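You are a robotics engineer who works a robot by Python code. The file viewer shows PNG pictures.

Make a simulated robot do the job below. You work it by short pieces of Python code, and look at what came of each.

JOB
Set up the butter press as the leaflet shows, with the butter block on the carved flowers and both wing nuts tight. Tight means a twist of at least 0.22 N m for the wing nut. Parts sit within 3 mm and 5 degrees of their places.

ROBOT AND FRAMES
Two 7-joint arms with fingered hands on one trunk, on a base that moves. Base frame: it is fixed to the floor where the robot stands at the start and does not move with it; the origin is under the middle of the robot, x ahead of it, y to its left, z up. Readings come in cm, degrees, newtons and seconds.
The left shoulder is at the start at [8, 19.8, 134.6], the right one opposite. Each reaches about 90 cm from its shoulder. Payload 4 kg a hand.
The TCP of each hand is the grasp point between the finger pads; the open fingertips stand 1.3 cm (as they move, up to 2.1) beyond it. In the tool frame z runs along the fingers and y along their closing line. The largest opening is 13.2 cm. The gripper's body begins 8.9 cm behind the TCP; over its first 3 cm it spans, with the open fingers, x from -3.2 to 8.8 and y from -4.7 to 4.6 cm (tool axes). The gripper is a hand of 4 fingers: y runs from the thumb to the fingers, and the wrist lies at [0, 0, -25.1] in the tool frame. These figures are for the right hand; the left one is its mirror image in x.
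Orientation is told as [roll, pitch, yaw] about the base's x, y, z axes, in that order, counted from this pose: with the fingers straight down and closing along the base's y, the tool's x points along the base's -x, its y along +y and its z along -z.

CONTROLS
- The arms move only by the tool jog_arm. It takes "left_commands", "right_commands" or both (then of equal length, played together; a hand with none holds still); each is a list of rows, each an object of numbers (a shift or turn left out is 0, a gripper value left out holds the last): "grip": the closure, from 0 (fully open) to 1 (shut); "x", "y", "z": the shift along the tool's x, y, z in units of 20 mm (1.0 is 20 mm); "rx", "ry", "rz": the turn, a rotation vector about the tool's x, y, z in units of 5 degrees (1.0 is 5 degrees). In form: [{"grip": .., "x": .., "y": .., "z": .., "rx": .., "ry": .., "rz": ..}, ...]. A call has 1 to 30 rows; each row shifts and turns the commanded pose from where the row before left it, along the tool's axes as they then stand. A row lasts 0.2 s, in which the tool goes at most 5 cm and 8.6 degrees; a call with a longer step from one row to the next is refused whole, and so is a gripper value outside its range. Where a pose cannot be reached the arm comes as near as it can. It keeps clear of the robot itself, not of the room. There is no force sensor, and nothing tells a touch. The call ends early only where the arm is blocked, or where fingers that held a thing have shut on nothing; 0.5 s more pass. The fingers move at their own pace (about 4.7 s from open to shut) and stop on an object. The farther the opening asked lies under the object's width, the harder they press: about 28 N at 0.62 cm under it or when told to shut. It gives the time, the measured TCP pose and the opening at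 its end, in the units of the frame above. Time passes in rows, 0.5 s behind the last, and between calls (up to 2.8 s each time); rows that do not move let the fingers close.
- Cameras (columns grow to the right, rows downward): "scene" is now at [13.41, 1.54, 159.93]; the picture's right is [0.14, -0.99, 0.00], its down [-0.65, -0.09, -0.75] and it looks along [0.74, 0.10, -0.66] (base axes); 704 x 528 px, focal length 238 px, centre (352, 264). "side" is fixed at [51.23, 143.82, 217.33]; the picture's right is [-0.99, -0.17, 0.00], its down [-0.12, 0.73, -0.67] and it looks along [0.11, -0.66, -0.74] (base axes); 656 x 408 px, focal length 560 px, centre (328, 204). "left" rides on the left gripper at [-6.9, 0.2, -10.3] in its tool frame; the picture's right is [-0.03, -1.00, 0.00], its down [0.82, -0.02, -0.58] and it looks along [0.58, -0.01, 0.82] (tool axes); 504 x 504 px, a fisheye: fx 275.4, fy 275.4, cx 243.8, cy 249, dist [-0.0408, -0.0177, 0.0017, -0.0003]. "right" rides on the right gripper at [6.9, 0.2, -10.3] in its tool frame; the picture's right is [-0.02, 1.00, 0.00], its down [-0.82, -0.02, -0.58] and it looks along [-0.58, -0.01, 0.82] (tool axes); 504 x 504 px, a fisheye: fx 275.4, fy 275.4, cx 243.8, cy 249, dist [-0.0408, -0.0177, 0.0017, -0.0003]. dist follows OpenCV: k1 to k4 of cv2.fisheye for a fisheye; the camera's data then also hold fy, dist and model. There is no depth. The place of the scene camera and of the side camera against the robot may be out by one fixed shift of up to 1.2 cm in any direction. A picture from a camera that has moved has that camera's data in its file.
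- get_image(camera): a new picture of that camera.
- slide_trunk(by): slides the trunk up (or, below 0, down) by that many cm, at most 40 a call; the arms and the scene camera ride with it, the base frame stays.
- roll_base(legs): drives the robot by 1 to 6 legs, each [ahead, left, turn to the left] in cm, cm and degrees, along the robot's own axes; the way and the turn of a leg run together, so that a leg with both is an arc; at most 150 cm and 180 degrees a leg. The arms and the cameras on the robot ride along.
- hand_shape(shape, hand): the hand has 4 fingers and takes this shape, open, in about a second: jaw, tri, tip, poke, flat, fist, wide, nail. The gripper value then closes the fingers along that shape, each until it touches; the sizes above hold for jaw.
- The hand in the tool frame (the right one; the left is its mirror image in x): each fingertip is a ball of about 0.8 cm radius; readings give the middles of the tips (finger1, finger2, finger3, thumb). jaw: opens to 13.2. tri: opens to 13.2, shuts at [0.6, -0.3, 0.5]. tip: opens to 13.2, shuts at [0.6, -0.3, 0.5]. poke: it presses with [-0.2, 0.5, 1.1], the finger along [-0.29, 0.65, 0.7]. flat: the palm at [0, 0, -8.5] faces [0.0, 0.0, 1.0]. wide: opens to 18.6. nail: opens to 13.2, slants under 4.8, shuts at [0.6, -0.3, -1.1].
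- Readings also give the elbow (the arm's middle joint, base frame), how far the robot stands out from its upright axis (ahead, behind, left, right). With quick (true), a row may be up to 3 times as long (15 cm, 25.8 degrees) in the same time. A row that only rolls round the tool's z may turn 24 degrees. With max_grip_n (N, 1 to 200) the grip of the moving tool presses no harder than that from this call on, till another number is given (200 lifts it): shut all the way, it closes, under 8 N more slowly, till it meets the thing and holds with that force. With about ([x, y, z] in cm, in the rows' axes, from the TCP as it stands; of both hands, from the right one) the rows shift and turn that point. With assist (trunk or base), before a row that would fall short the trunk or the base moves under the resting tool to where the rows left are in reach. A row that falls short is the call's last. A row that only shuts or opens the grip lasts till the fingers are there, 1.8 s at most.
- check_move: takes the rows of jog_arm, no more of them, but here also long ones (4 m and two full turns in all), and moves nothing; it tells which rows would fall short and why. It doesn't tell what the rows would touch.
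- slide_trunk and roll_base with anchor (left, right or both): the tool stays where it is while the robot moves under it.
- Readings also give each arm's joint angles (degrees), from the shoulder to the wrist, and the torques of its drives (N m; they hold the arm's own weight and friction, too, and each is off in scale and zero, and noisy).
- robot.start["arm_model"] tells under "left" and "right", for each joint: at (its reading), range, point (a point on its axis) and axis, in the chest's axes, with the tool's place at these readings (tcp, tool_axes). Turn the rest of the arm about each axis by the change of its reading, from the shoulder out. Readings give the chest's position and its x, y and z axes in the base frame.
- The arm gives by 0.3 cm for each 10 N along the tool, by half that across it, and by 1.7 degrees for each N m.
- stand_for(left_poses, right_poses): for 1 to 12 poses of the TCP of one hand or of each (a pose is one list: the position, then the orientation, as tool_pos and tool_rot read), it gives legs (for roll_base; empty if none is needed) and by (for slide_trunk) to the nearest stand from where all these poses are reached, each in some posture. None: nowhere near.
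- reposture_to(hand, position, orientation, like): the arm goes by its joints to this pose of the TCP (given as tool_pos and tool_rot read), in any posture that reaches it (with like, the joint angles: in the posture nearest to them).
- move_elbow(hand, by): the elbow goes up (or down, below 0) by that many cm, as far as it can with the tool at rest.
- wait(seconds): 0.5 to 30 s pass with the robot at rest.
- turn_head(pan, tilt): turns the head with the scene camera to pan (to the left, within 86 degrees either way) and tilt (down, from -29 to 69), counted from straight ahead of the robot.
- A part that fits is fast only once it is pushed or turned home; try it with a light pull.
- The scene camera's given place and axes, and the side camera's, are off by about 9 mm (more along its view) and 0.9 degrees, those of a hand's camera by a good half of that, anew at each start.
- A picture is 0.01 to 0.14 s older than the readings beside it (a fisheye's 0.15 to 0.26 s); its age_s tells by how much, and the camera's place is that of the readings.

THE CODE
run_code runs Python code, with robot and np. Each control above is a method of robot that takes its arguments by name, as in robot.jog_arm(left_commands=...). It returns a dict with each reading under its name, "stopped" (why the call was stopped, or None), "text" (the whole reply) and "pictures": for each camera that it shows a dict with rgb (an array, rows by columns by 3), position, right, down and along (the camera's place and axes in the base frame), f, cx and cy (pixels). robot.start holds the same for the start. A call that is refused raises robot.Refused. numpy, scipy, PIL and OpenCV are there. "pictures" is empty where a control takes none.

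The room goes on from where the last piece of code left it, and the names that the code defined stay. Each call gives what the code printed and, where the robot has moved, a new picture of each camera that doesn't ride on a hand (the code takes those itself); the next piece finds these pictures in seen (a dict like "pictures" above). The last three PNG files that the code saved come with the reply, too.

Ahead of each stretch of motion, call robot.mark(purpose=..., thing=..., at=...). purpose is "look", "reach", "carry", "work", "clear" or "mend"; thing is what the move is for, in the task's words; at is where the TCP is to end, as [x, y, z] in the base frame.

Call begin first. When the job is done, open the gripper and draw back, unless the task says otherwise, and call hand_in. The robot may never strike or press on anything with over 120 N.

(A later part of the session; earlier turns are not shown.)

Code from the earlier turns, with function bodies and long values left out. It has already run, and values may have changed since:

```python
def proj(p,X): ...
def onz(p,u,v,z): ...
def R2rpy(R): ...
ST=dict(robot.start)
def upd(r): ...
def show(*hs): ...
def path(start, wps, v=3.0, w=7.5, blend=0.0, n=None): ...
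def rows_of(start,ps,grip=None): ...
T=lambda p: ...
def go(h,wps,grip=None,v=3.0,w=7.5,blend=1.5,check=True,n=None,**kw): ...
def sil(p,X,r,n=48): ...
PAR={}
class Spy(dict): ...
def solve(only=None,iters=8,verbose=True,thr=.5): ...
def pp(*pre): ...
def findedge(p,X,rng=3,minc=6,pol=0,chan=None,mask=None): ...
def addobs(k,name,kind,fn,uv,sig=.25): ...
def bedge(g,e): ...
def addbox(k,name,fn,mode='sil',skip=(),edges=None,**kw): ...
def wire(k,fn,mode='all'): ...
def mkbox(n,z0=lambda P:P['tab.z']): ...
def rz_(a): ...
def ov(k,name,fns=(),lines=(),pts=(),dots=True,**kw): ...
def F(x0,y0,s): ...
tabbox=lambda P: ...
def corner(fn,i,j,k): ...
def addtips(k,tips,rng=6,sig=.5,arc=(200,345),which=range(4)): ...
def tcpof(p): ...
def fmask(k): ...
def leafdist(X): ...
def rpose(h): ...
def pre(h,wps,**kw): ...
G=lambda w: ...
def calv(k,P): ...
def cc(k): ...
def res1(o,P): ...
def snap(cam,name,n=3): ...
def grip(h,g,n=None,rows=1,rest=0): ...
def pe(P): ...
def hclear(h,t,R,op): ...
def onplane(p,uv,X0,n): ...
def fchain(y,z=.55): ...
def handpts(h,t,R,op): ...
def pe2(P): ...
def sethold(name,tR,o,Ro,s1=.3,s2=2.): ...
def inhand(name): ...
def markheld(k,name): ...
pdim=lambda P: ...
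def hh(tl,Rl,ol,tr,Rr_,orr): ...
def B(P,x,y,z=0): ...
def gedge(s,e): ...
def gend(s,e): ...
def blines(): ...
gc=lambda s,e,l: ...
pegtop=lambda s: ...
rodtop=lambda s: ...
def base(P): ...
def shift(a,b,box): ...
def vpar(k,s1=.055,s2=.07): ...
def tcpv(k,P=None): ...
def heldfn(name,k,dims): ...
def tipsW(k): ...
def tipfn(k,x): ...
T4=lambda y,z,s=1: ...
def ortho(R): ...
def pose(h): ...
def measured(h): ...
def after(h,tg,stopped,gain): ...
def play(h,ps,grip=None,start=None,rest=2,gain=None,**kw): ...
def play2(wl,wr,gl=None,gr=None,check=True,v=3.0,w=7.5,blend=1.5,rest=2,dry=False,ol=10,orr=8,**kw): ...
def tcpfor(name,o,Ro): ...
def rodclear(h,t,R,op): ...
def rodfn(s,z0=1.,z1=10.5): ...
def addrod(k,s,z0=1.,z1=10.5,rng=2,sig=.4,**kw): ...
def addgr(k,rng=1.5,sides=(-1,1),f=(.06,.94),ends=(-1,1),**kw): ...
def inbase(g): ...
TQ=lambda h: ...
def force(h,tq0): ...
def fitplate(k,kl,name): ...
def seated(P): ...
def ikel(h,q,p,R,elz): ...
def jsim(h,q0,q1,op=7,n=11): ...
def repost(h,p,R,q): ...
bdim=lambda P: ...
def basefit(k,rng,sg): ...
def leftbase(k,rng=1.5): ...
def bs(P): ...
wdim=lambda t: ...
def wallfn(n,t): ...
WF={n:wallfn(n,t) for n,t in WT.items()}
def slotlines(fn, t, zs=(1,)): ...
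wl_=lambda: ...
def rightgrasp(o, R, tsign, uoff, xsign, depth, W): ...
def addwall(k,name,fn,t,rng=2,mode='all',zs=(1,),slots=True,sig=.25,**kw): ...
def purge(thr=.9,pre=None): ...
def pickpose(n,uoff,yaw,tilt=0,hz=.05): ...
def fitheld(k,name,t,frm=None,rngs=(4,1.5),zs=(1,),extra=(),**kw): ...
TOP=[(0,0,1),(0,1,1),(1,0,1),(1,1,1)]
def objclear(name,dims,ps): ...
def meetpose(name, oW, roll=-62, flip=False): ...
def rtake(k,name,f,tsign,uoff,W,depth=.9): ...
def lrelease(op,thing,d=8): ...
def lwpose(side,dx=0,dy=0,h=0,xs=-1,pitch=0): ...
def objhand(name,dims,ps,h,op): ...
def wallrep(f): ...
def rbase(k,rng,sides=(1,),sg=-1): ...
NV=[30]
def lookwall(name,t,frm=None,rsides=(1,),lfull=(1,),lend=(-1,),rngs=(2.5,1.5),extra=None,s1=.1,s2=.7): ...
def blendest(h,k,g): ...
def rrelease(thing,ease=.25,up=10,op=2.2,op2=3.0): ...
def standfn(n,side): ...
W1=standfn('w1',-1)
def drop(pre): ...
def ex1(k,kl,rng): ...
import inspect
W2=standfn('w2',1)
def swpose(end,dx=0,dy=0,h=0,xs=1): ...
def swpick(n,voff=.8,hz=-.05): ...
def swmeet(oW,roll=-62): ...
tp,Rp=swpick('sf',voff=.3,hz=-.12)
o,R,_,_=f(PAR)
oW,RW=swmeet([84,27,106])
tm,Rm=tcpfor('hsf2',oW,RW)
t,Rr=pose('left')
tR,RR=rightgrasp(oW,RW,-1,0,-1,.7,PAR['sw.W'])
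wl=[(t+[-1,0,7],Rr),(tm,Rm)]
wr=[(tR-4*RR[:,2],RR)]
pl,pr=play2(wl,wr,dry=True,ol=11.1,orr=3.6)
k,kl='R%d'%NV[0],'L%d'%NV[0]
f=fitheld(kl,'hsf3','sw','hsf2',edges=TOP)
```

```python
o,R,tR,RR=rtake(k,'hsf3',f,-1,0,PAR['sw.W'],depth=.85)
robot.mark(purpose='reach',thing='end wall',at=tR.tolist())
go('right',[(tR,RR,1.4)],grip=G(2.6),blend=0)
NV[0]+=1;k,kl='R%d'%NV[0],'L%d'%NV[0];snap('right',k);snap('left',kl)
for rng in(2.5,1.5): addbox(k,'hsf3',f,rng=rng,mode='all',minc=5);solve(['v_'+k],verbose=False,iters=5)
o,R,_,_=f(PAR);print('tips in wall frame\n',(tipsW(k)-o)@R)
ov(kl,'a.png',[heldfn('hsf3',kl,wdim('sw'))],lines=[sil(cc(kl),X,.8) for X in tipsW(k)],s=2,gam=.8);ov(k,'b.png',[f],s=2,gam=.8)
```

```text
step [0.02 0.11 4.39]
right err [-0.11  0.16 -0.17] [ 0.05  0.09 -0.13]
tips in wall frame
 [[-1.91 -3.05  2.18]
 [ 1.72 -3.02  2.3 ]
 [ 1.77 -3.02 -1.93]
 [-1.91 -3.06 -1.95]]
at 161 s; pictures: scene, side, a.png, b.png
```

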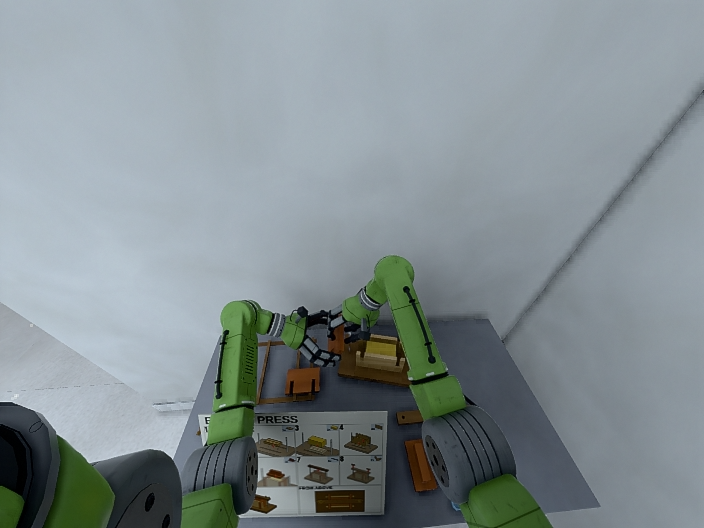

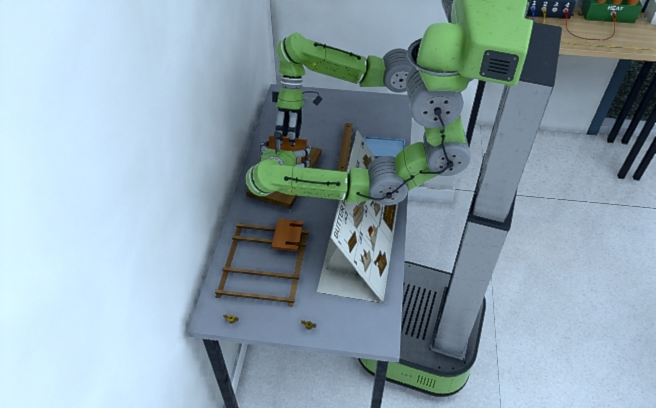

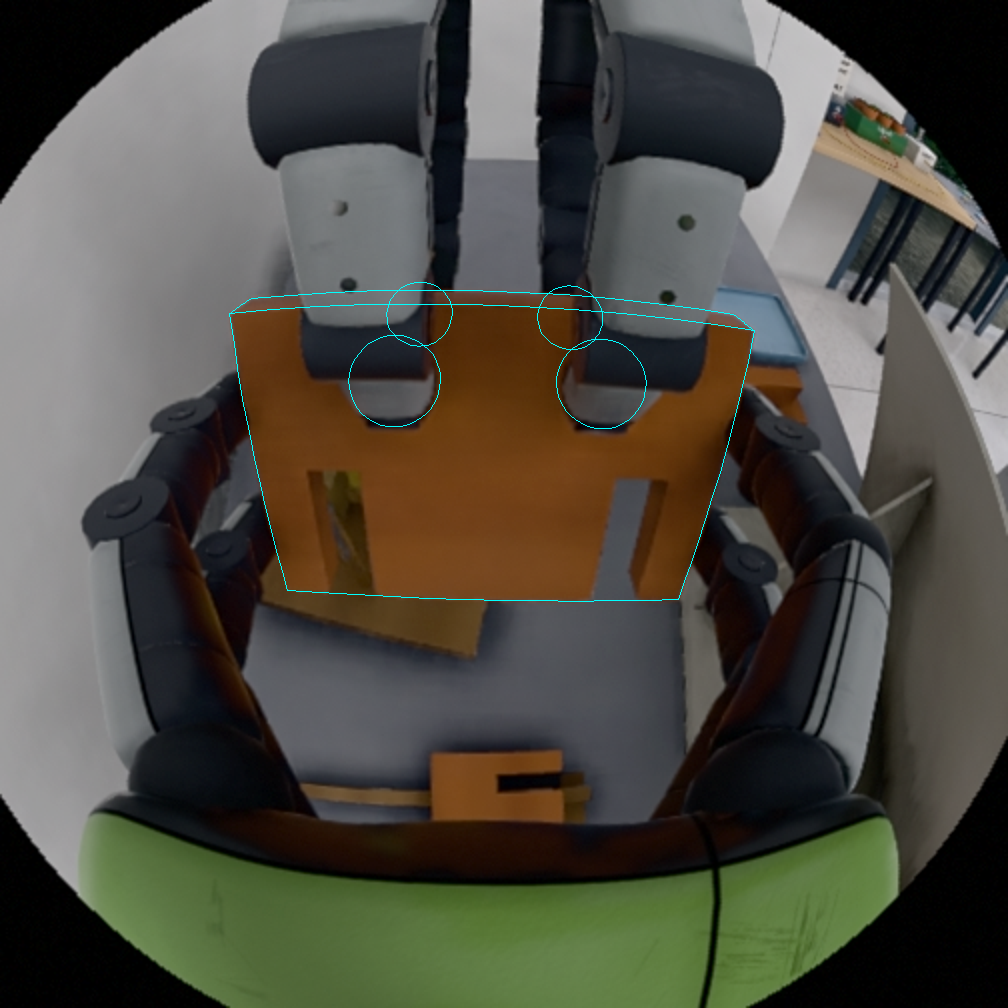

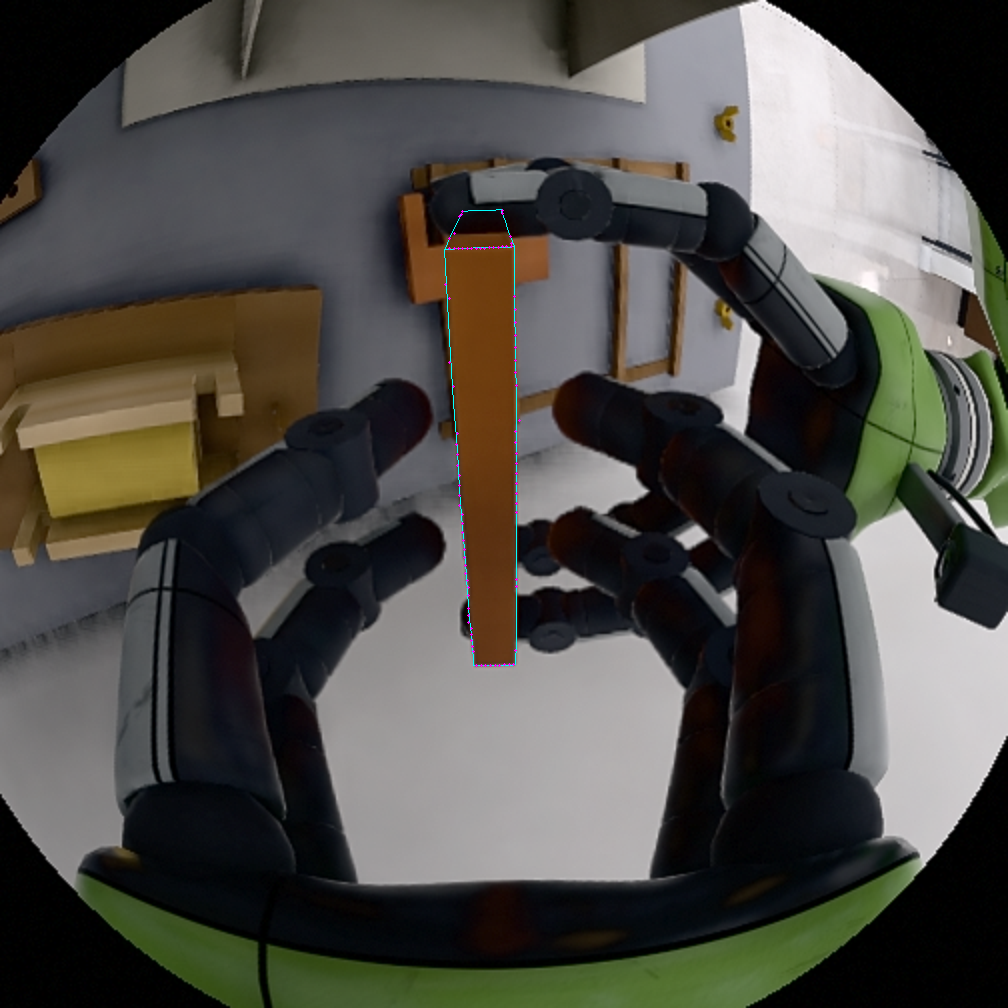

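```python
e=((tipsW(k)-o)@R).mean(0);t,Rr=pose('right');tg=(t-e[0]*R[:,0]-e[2]*R[:,2],Rr)
rows=rows_of((t,Rr),[tg],G(1.9))+[{'grip':G(.7)},{'x':0.},{'x':0.}]
r=upd(robot.jog_arm(right_commands=rows,max_grip_n=16));after('right',tg,r['stopped'],0);show('right')
assert .8<ST['right_gripper_width']<1.3
def lrel2(thing,end):
    t,R=pose('left');robot.mark(purpose='clear',thing=thing,at=list(map(float,end)))
    rows=[{'grip':G(12.9)}];ps=path((t,R),[(t-2*R[:,2],R,1.),(end,R,2.5)],blend=1);rows+=rows_of((t,R),ps)+[{'x':0.}]*2
    r=upd(robot.jog_arm(left_commands=rows));after('left',ps[-1],r['stopped'],.3);show()
lrel2('end wall',np.array([85,35.,105.5]))
NV[0]+=1;k,kl='R%d'%NV[0],'L%d'%NV[0];snap('right',k);snap('left',kl)
sethold('rsf',tcpv(k),o,R,.2,1.5);fr=heldfn('rsf',k,wdim('sw'))
for rng in(4,2,1.5):
    addbox(k,'rsf',fr,rng=rng,mode='all',minc=5);addwall(kl,'rsf',fr,'sw',rng=rng,minc=5);solve(['rsf','v_'+k,'v_'+kl],iters=5,thr=.6)
pp('rsf');o,R,_,_=fr(PAR);print('tips in wall frame\n',(tipsW(k)-o)@R)
ov(kl,'a.png',[fr,W1,W2],s=2,gam=.8);ov(k,'b.png',[fr,W1,W2],s=2,gam=.8)
```

```text
right err [-0.03  0.17 -0.21] [ 0.08  0.09 -0.07]
right [84.04, 25.4, 108.92] [27.7, -0.3, 0.3] w 1.11 q [-22.1, -3.9, 72.7, 42.4, 73.9, -128.7, -23.2] el [54.65, 7.18, 123.68] 
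   tq [0.88, 13.69, 12.45, 6.23, 0.35, 0.34, 0.03] tips [[1.7, 1.15, 0.45], [-1.84, 1.11, 0.37], [-1.76, -1.11, 0.4], [1.87, -1.05, 0.34]]
t 163.1 chest [34.86, 24.47, 143.15] base [34.82, 24.39, -9.6]
left err [-0.11  0.1  -0.02] [-0.1   0.    0.06]
left [84.96, 34.97, 105.43] [-0.1, -62.4, -89.7] w 12.93 q [30.0, -11.4, 55.8, 52.6, 120.8, -145.0, 54.5] el [55.85, 46.41, 117.04] 
   tq [-0.54, 9.44, 12.13, 6.32, 0.85, 0.76, -0.07] tips [[-1.79, 7.21, 0.49], [1.77, 7.23, 0.5], [1.81, -7.22, 0.5], [-1.7, -7.27, 0.61]]
right [84.03, 25.38, 108.96] [27.7, -0.3, 0.2] w 1.12 q [-22.1, -4.6, 75.3, 39.7, 72.9, -127.4, -24.4] el [54.33, 6.89, 124.25] 
   tq [0.45, 13.55, 12.18, 6.07, 0.47, 0.51, 0.02] tips [[1.7, 1.15, 0.45], [-1.84, 1.11, 0.37], [-1.76, -1.11, 0.4], [1.87, -1.05, 0.34]]
t 165.8 chest [34.88, 24.46, 143.08] base [34.82, 24.39, -9.6]
n 17 med res 0.21 bad: [(('R54', 'rsf(1, 0, 0)'), 1.1), (('R54', 'rsf(1, 0, 1)'), 1.1), (('R54', 'rsf(2, 0, 0)'), 1.5), (('L54', 'rsfs111'), 3.0)]
n 17 med res 0.19 bad: [(('R54', 'rsf(1, 0, 0)'), 0.7), (('R54', 'rsf(1, 0, 1)'), 1.5), (('R54', 'rsf(2, 0, 0)'), 0.8)]
n 17 med res 0.15 bad: [(('R54', 'rsf(1, 0, 1)'), 0.8)]
rsf 0=-0.00(0.01) 1=0.08(0.01) 2=3.40(0.01) 3=-1.14(0.14) 4=-0.28(0.06) 5=0.49(0.07)
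tips in wall frame
 [[-1.7  -2.94  1.12]
 [ 1.84 -3.    1.1 ]
 [ 1.78 -3.02 -1.12]
 [-1.85 -3.09 -1.08]]
at 166 s; pictures: scene, side, a.png, b.png
```

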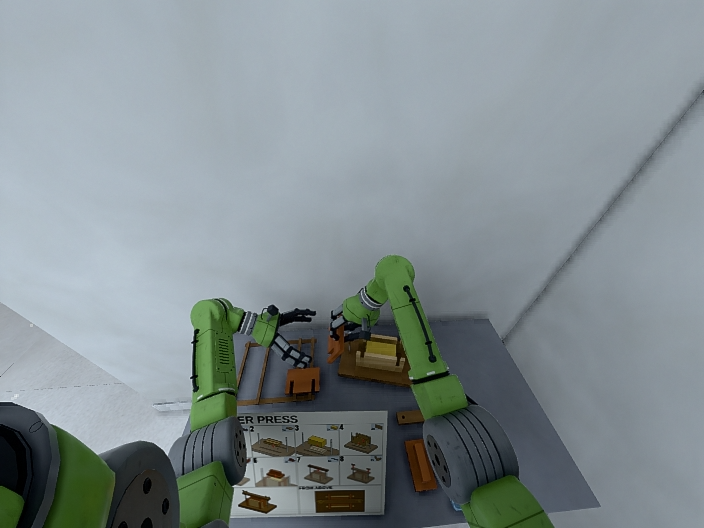

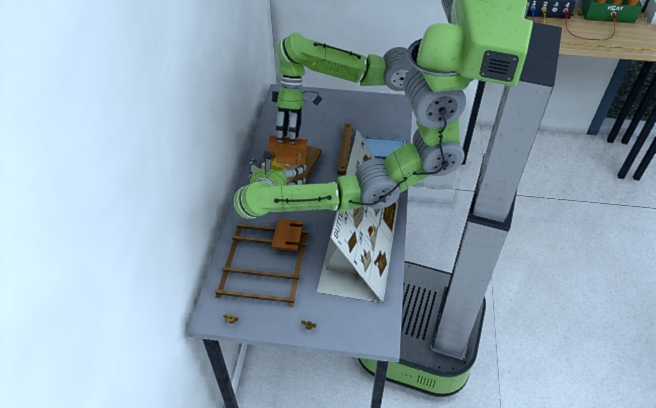

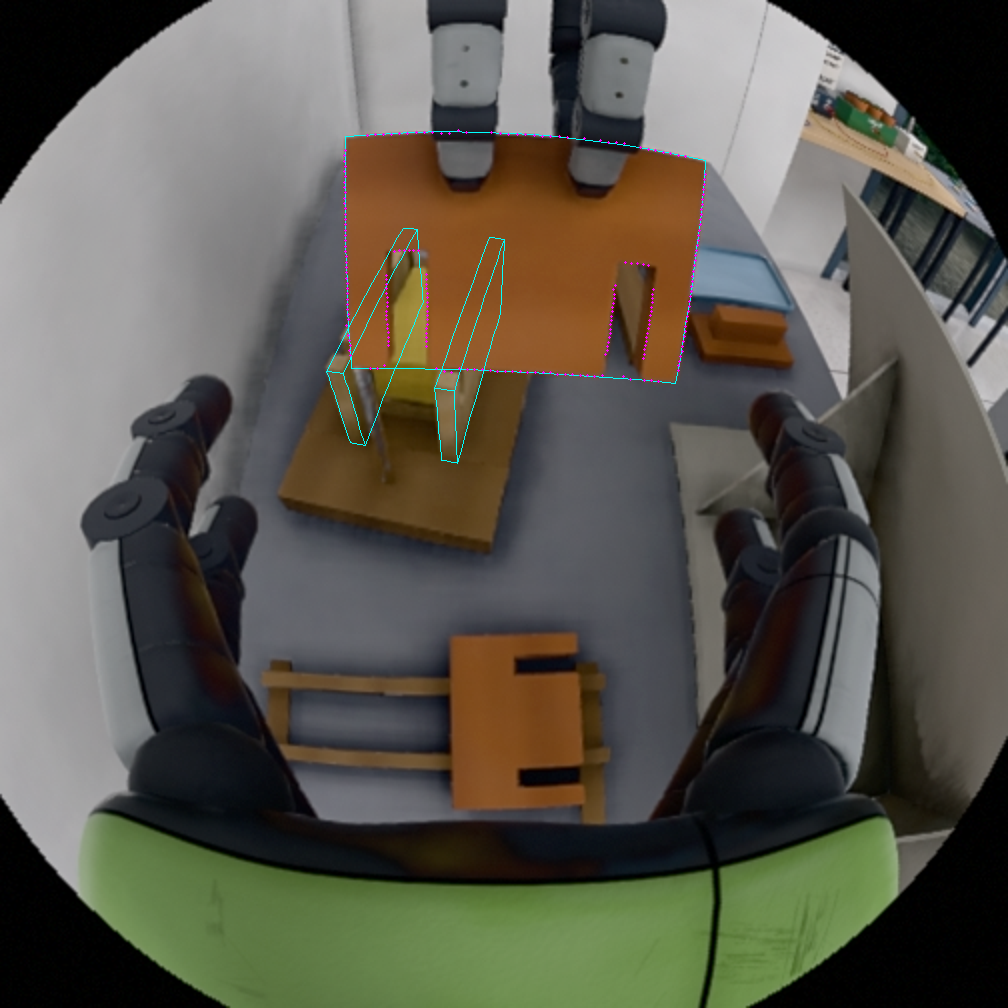

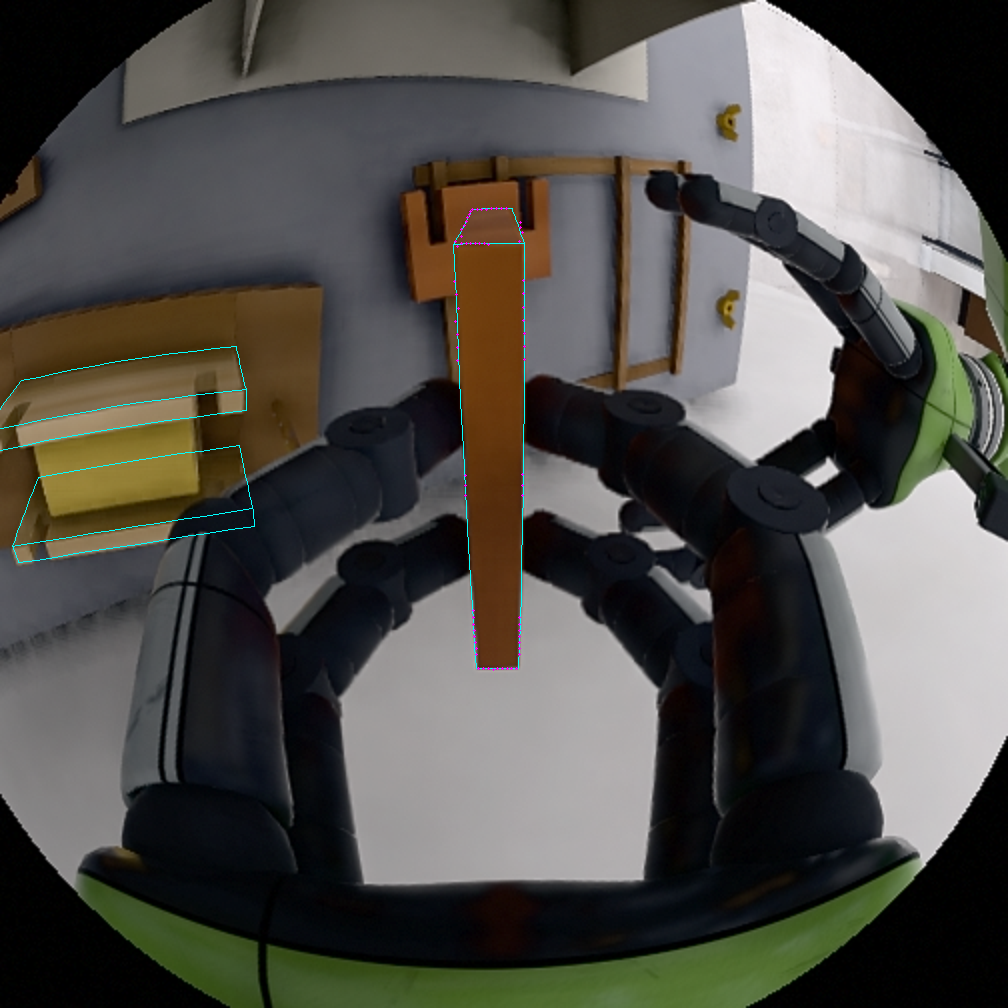

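```python
print('tip end',(onplane(cc(kl),(232,95),o+.9*R[:,2],R[:,2])-o)@R, R)
def swpose(end,dx=0,dy=0,h=0,xs=1):
    c=[]
    for W in(W1,W2):
        o,R,lo,hi=W(PAR);c.append(o+R@[end*PAR['lw.s'],hi[1]-PAR['lw.sd'],0])
    x=c[1]-c[0];x[2]=0;x/=np.linalg.norm(x);Rb_=rz_(PAR['base.a']);m=(c[0]+c[1])/2+Rb_@[dx,dy,0];m[2]=B(PAR,0,0,PAR['sw.W']/2+h)[2]
    x=xs*x;y=np.array([0,0,-1.]);return m,np.c_[x,y,np.cross(x,y)]
tg=tcpfor('rsf',*swpose(-1,h=8.5,xs=-1));print(tg[0],R2rpy(tg[1]))
via=(tg[0]+[-.8,4,4],tg[1])
ps=path(pose('right'),[via,tg+(1.6,)],blend=1.5);print(objclear('rsf',wdim('sw'),ps),objhand('rsf',wdim('sw'),ps,'left',13),min(rodclear('right',*p,1.2) for p in ps));pre('right',[via,tg])
robot.mark(purpose='carry',thing='end wall',at=tcpfor('rsf',*swpose(-1,xs=-1))[0].tolist())
go('right',[via,tg+(1.6,)]);show('right')
NV[0]+=1;k,kl='R%d'%NV[0],'L%d'%NV[0];snap('right',k);snap('left',kl)
a,Ra=inhand('rsf');tt,R=tcpv(k);sethold('rsf2',(tt,R),tt+R@a,R@Ra,.1,1.);fr=heldfn('rsf2',k,wdim('sw'))
SL=lambda:[g(PAR) for W in(W1,W2) for g in slotlines(W,'lw',(1,-1)).values()]
ov(kl,'a.png',[fr,W1,W2],box=(130,40,330,290),s=4,gam=.8);ov(k,'b.png',[fr,W1,W2],lines=SL(),s=2,gam=.8)
```

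```text
tip end [ 1.85 -2.02  0.9 ] [[ 1.    0.01  0.  ]
 [-0.    0.48  0.88]
 [ 0.01 -0.88  0.48]]
[88.54  6.02 98.63] [ -1.08   0.27 -10.57]
[13.5  3.2  8.9] 8.1 2.700856923162743
right        8 q [ -13.    8.   55.   37.   43. -125.  -32.] maxerr 0.00 minclear 11.4 end 11.4 el [ 58.   5. 122.]
right err [-0.02  0.21 -0.28] [0.38 0.23 0.13]
right [88.53, 6.27, 98.4] [-0.7, 0.6, -10.4] w 1.12 q [-12.7, 7.0, 56.8, 35.7, 42.9, -124.5, -32.7] el [58.04, 4.81, 122.18] 
   tq [0.16, 14.33, 12.6, 6.38, -0.12, 0.03, 0.05] tips [[1.7, 1.15, 0.45], [-1.84, 1.11, 0.37], [-1.76, -1.11, 0.4], [1.87, -1.05, 0.34]]
t 168.4 chest [34.92, 24.45, 143.08] base [34.82, 24.39, -9.6]
at 168 s; pictures: scene, side, a.png, b.png
```

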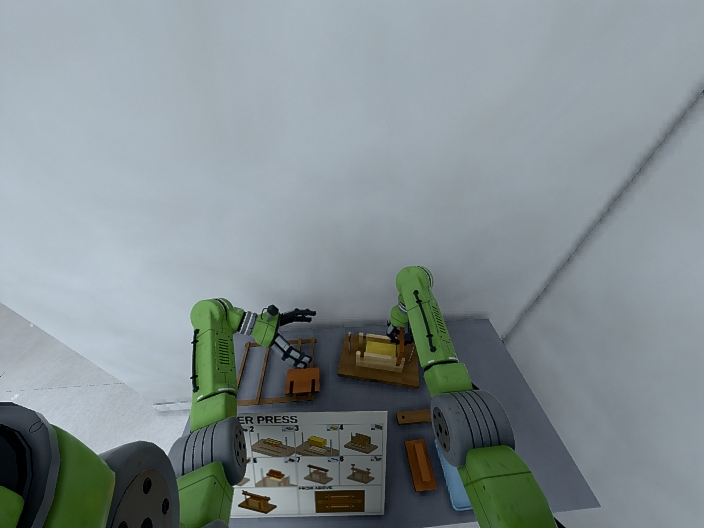

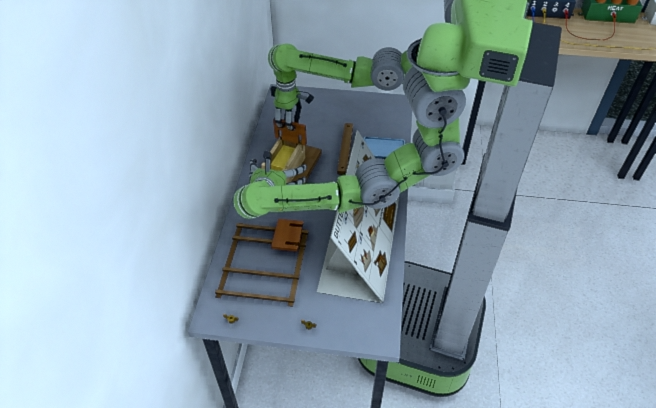

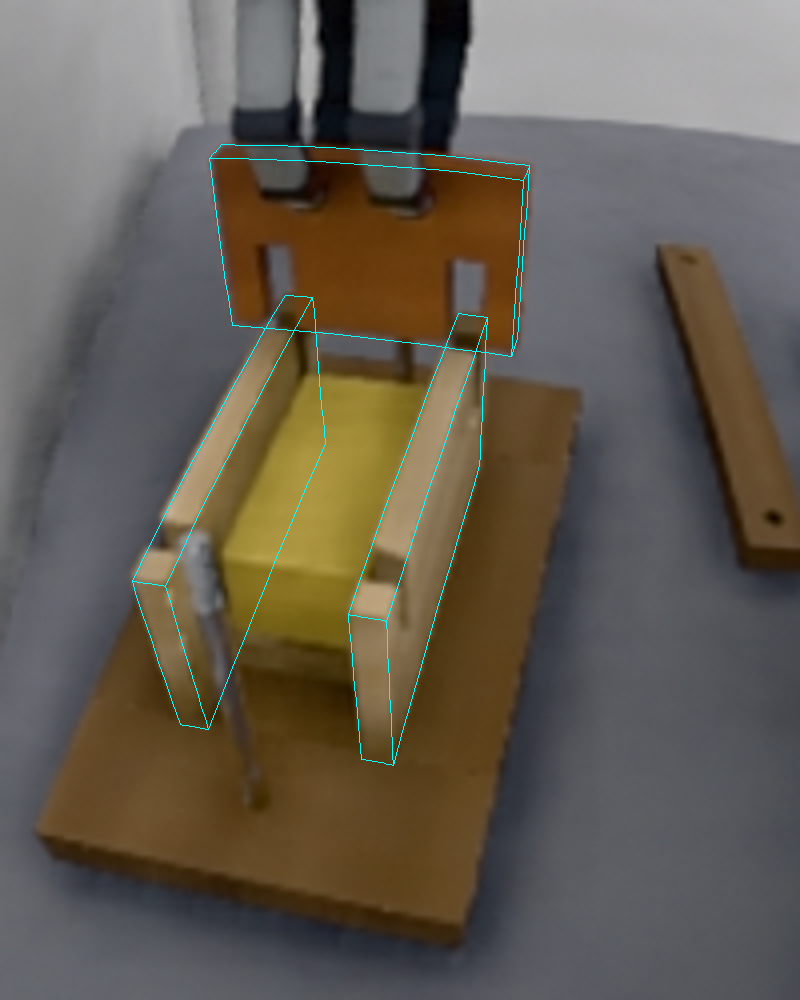

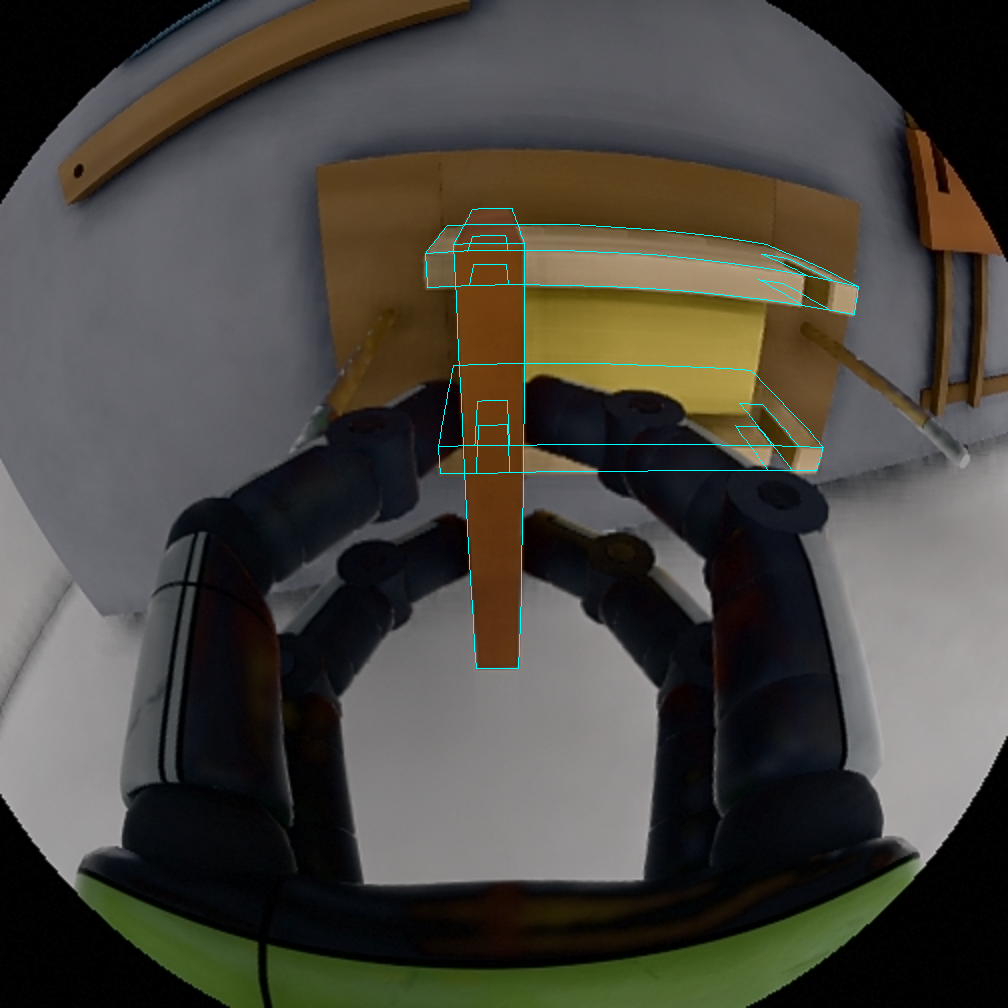

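```python
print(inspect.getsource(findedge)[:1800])
OCC=[]
def occl(C,X,boxes,m=.12):
    hid=np.zeros(len(X),bool)
    for g in boxes:
        o,R,lo,hi=g;c=R.T@(C-o);x=(X-o)@R;d=x-c;d[np.abs(d)<1e-9]=1e-9
        t1=(lo-m-c)/d;t2=(hi+m-c)/d;tn=np.minimum(t1,t2).max(1);tf=np.maximum(t1,t2).min(1)
        hid|=(tn<tf)&(tn<1)&(tf>0)
    return hid
def addseg(k,name,fn,rng=3,f=(.06,.94),sig=.25,usemask=True,occ=(),**kw):
    p=cc(k);A,B_=fn(PAR);n=int(np.clip(np.linalg.norm(np.diff(proj(p,[A,B_]),axis=0))*(f[1]-f[0])/2,4,40))
    X=A+np.linspace(*f,n)[:,None]*(B_-A);uv=np.array(findedge(p,X,rng,mask=fmask(k) if usemask else None,**kw))
    if len(occ) and len(uv):
        hid=occl(p['position'],X,[g(PAR) for g in occ]);j=np.linalg.norm(uv[:,None]-proj(p,X)[None],axis=2).argmin(1);uv=uv[~hid[j]]
    addobs(k,name,'seg',fn,uv,sig)
SCN={'w1':W1,'w2':W2}
def scenefit(k,rng,held=None,rods=(1,)):
    al=dict(SCN);hs=[held] if held else []
    for n,g in SCN.items():
        occ=[h for m,h in SCN.items() if m!=n]+hs+[bs,seated,base]
        addbox(k,n,g,rng=rng,mode='all',minc=5,sig=.25,occ=occ)
    addbox(k,'base',base,rng=rng,chan=(1,0,-1),mode='sil',sig=.35,occ=list(SCN.values())+hs+[bs])
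def swrep(fr,end):
    o,R,lo,hi=fr(PAR);Rb_=rz_(PAR['base.a'])
    for W,nm in((W1,'far '),(W2,'near')):
        ow,Rw,lw_,hw=W(PAR);out=[]
        for v in(hi[1],hi[1]-PAR['sw.sd']):
            c=[o+R@[s*PAR['sw.s'],v,0] for s in(-1,1)];c=min(c,key=lambda a:abs((a-ow)@Rw[:,2]));d=Rw.T@(c-ow)
            out.append(np.array([d[0]-end*PAR['lw.s'],-d[2],c[2]-B(PAR,0,0)[2]]))
        print(nm,'foot dx,dy,h',out[0].round(3),' slot top',out[1].round(3))
def looksw(name,frm,end,rngs=(2.5,1.5,1.5),new=True,s1=.06,s2=.7,also=()):
    if new: NV[0]+=1;snap('right','R%d'%NV[0]);snap('left','L%d'%NV[0])
    k,kl='R%d'%NV[0],'L%d'%NV[0]
    a,Ra=inhand(frm);tt,R=tcpv(k);sethold(name,(tt,R),tt+R@a,R@Ra,s1,s2);fr=heldfn(name,k,wdim('sw'))
    for i,rng in enumerate(rngs):
        for kk in(k,kl): scenefit(kk,rng,fr)
        oc=list(SCN.values())+[bs]
        addbox(k,name,fr,rng=rng,mode='all',minc=4);addwall(kl,name,fr,'sw',rng=min(rng,2),minc=5,occ=oc,slots=False)
        for nm,g in slotlines(fr,'sw',(1,)).items(): addseg(kl,name+nm,g,rng=1.5,f=(.15,.85),sig=.35,occ=oc)
        solve([name,'v_'+k,'v_'+kl,*also],verbose=i==len(rngs)-1,thr=.5,iters=5)
    pp(name,*also);swrep(fr,end);print('vis-est',tcpv(k)[0]-pose('right')[0])
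    ov(kl,'a.png',[fr,*SCN.values()],box=(130,40,330,290),s=4,gam=.8);ov(k,'b.png',[fr,*SCN.values()],s=2,gam=.8)
    return k,kl,fr
k,kl,fr=looksw('rsf2','rsf',-1,new=False)
```

```text
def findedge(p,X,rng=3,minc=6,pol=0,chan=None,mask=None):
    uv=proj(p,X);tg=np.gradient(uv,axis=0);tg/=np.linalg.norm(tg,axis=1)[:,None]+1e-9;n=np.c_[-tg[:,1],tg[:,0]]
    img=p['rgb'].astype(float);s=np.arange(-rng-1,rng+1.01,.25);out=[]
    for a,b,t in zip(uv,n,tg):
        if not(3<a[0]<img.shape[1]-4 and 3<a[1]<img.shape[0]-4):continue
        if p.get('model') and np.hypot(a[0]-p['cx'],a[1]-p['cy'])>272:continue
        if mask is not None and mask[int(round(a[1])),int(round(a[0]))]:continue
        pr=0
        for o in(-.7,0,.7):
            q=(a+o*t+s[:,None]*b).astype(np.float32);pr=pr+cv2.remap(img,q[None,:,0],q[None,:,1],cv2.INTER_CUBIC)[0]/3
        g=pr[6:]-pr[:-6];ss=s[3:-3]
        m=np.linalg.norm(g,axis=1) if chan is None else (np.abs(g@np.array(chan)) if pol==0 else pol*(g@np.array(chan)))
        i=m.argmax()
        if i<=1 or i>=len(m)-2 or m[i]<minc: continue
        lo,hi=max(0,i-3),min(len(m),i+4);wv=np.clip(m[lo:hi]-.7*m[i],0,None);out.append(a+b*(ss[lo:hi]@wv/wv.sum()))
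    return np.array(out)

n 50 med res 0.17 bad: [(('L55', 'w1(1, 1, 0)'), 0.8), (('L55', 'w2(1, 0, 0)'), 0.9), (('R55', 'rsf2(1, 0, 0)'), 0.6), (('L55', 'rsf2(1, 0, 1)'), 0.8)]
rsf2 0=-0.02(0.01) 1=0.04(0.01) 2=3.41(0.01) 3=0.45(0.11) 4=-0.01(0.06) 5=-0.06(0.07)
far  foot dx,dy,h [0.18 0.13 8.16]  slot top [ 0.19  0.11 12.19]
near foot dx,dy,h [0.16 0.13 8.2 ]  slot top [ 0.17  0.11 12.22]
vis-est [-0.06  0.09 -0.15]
at 168 s; pictures: a.png, b.png
```

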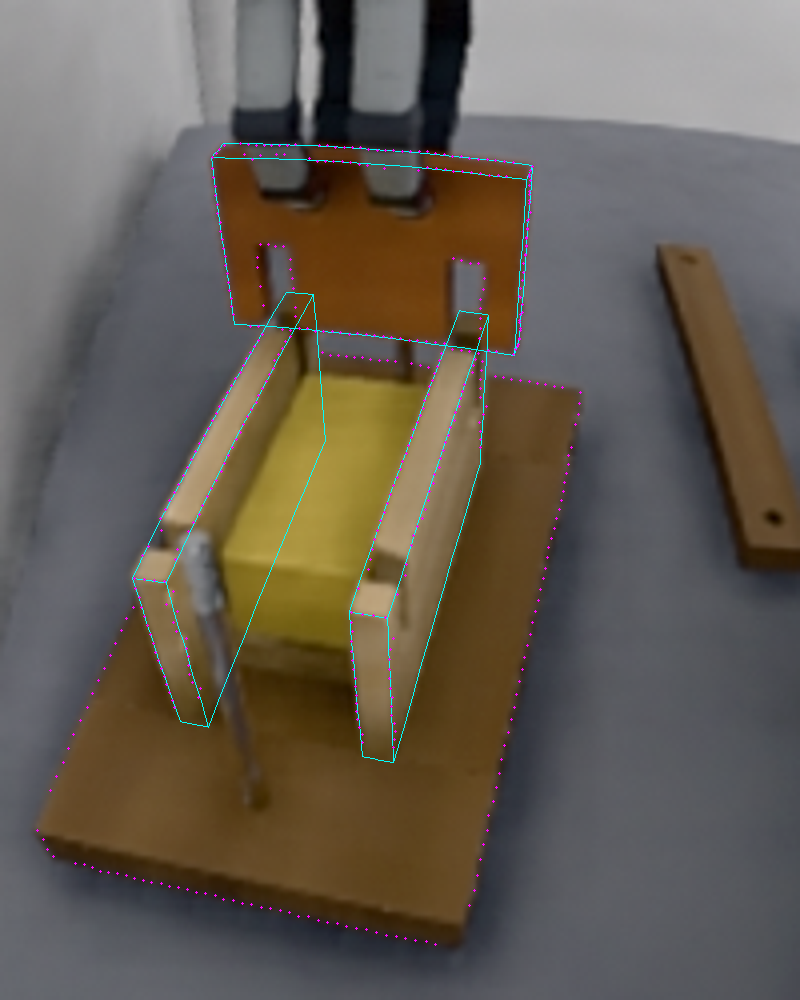

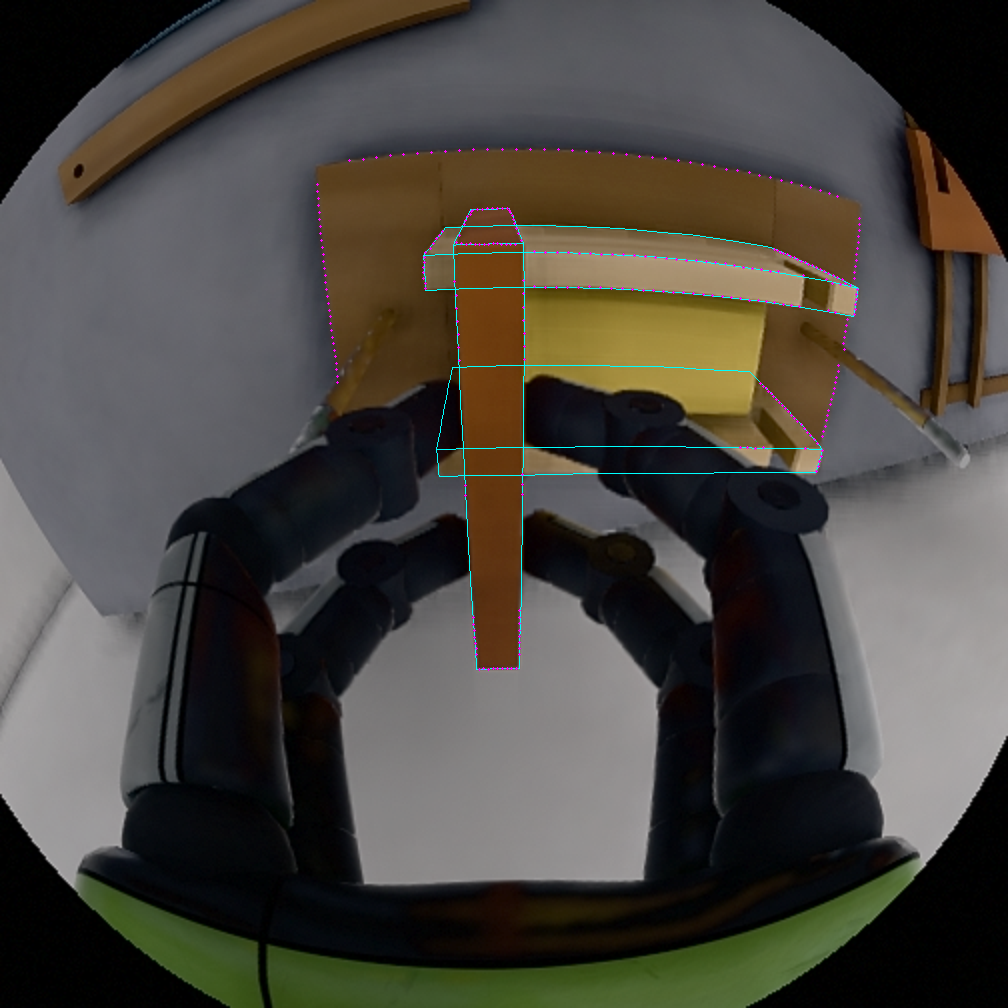

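```python
blendest('right',k,.9)
go('right',[tcpfor('rsf2',*swpose(-1,h=8.15,xs=-1))],n=1)
k,kl,fr=looksw('rsf3','rsf2',-1)
```

```text
right err [0.01 0.07 0.13] [-0.21 -0.1   0.21]
n 51 med res 0.19 bad: [(('L56', 'w2(1, 0, 0)'), 0.6), (('L56', 'base(0, 1, 0)'), 0.5), (('R56', 'rsf3(1, 0, 0)'), 0.6), (('L56', 'rsf3(1, 0, 1)'), 0.8), (('L56', 'rsf3s-111'), 0.7)]
rsf3 0=-0.01(0.01) 1=0.04(0.01) 2=3.40(0.01) 3=0.06(0.11) 4=0.00(0.06) 5=0.02(0.07)
far  foot dx,dy,h [0.09 0.07 8.16]  slot top [ 0.1   0.08 12.19]
near foot dx,dy,h [0.08 0.07 8.15]  slot top [ 0.09  0.07 12.18]
vis-est [-0.06  0.13  0.  ]
at 169 s; pictures: scene, side, a.png, b.png
```

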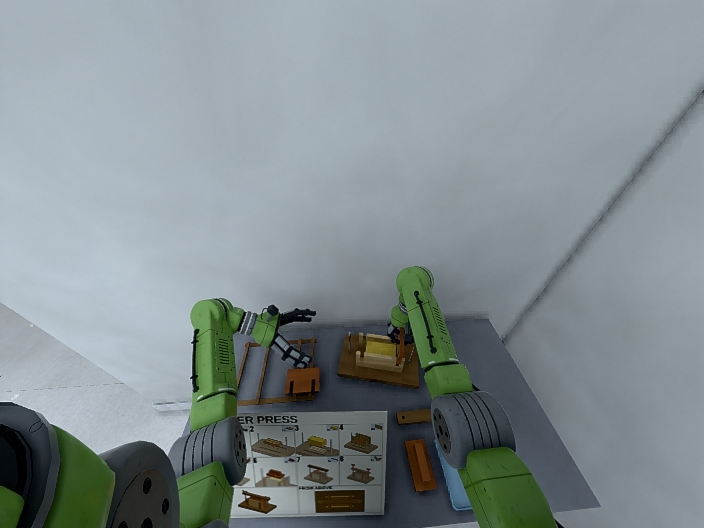

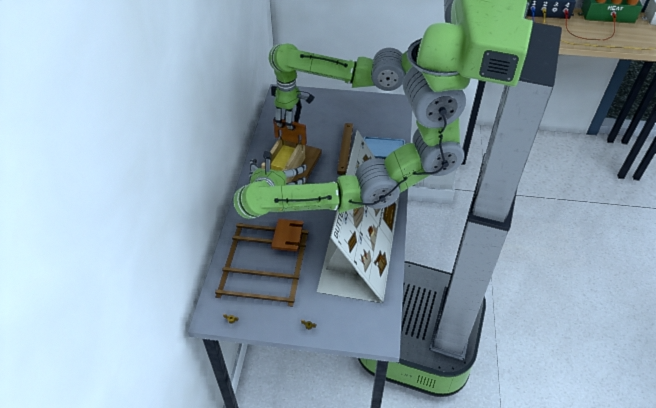

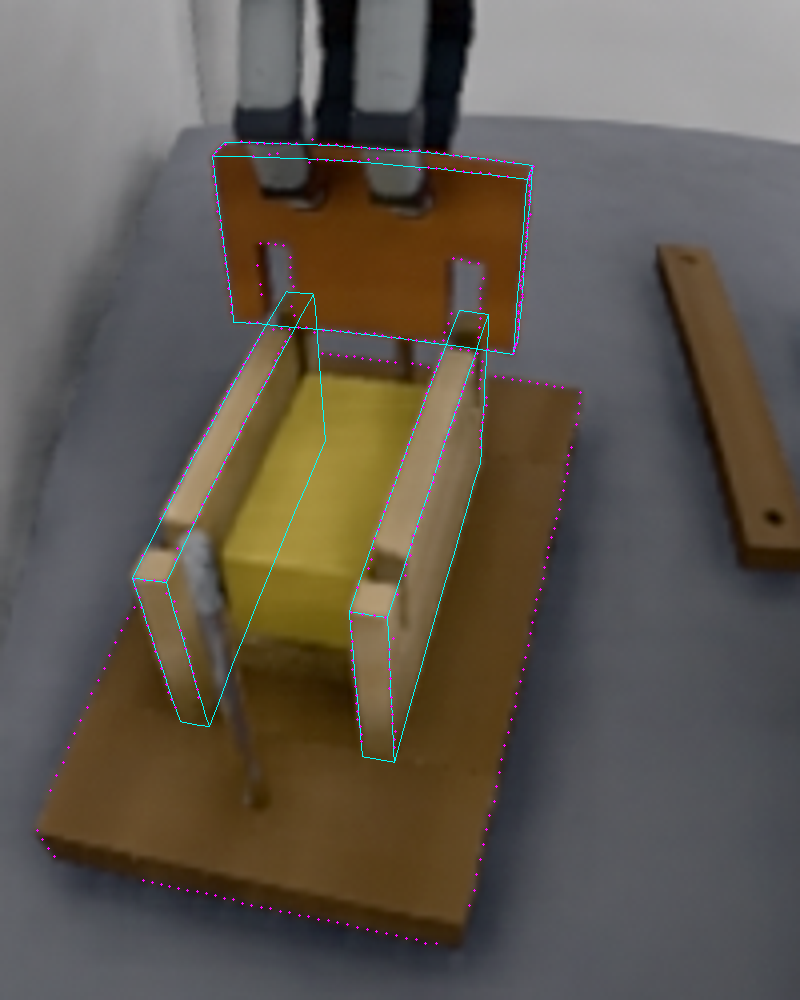

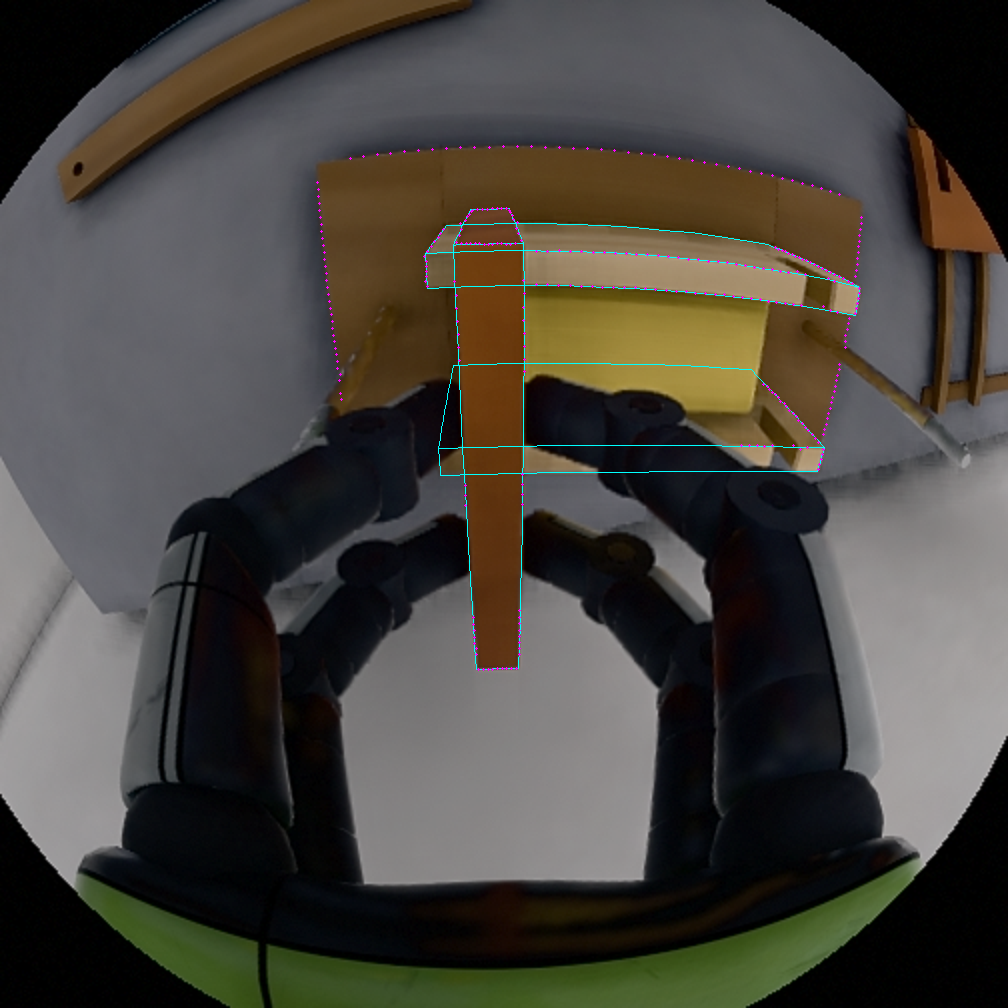

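```python
blendest('right',k,.8);tq0=TQ('right')
go('right',[tcpfor('rsf3',*swpose(-1,h=8.08,xs=-1))+(.15,),tcpfor('rsf3',*swpose(-1,h=7.6,xs=-1))+(.25,)],blend=0)
print('F',force('right',tq0))
k,kl,fr=looksw('rsf4','rsf3',-1)
```

```text
right err [ 0.03 -0.03  0.11] [-0.24 -0.11  0.14]
F [ 0.52 -0.12 -0.23]
n 49 med res 0.17 bad: [(('L57', 'w1(1, 1, 0)'), 0.6), (('L57', 'rsf4(1, 0, 1)'), 0.7)]
rsf4 0=-0.01(0.01) 1=0.04(0.01) 2=3.40(0.01) 3=-0.04(0.11) 4=0.04(0.06) 5=-0.02(0.07)
far  foot dx,dy,h [ 0.01 -0.08  7.76]  slot top [ 0.02 -0.07 11.79]
near foot dx,dy,h [ 0.   -0.08  7.75]  slot top [ 0.01 -0.07 11.78]
vis-est [0.07 0.   0.15]
at 170 s; pictures: scene, side, a.png, b.png
```

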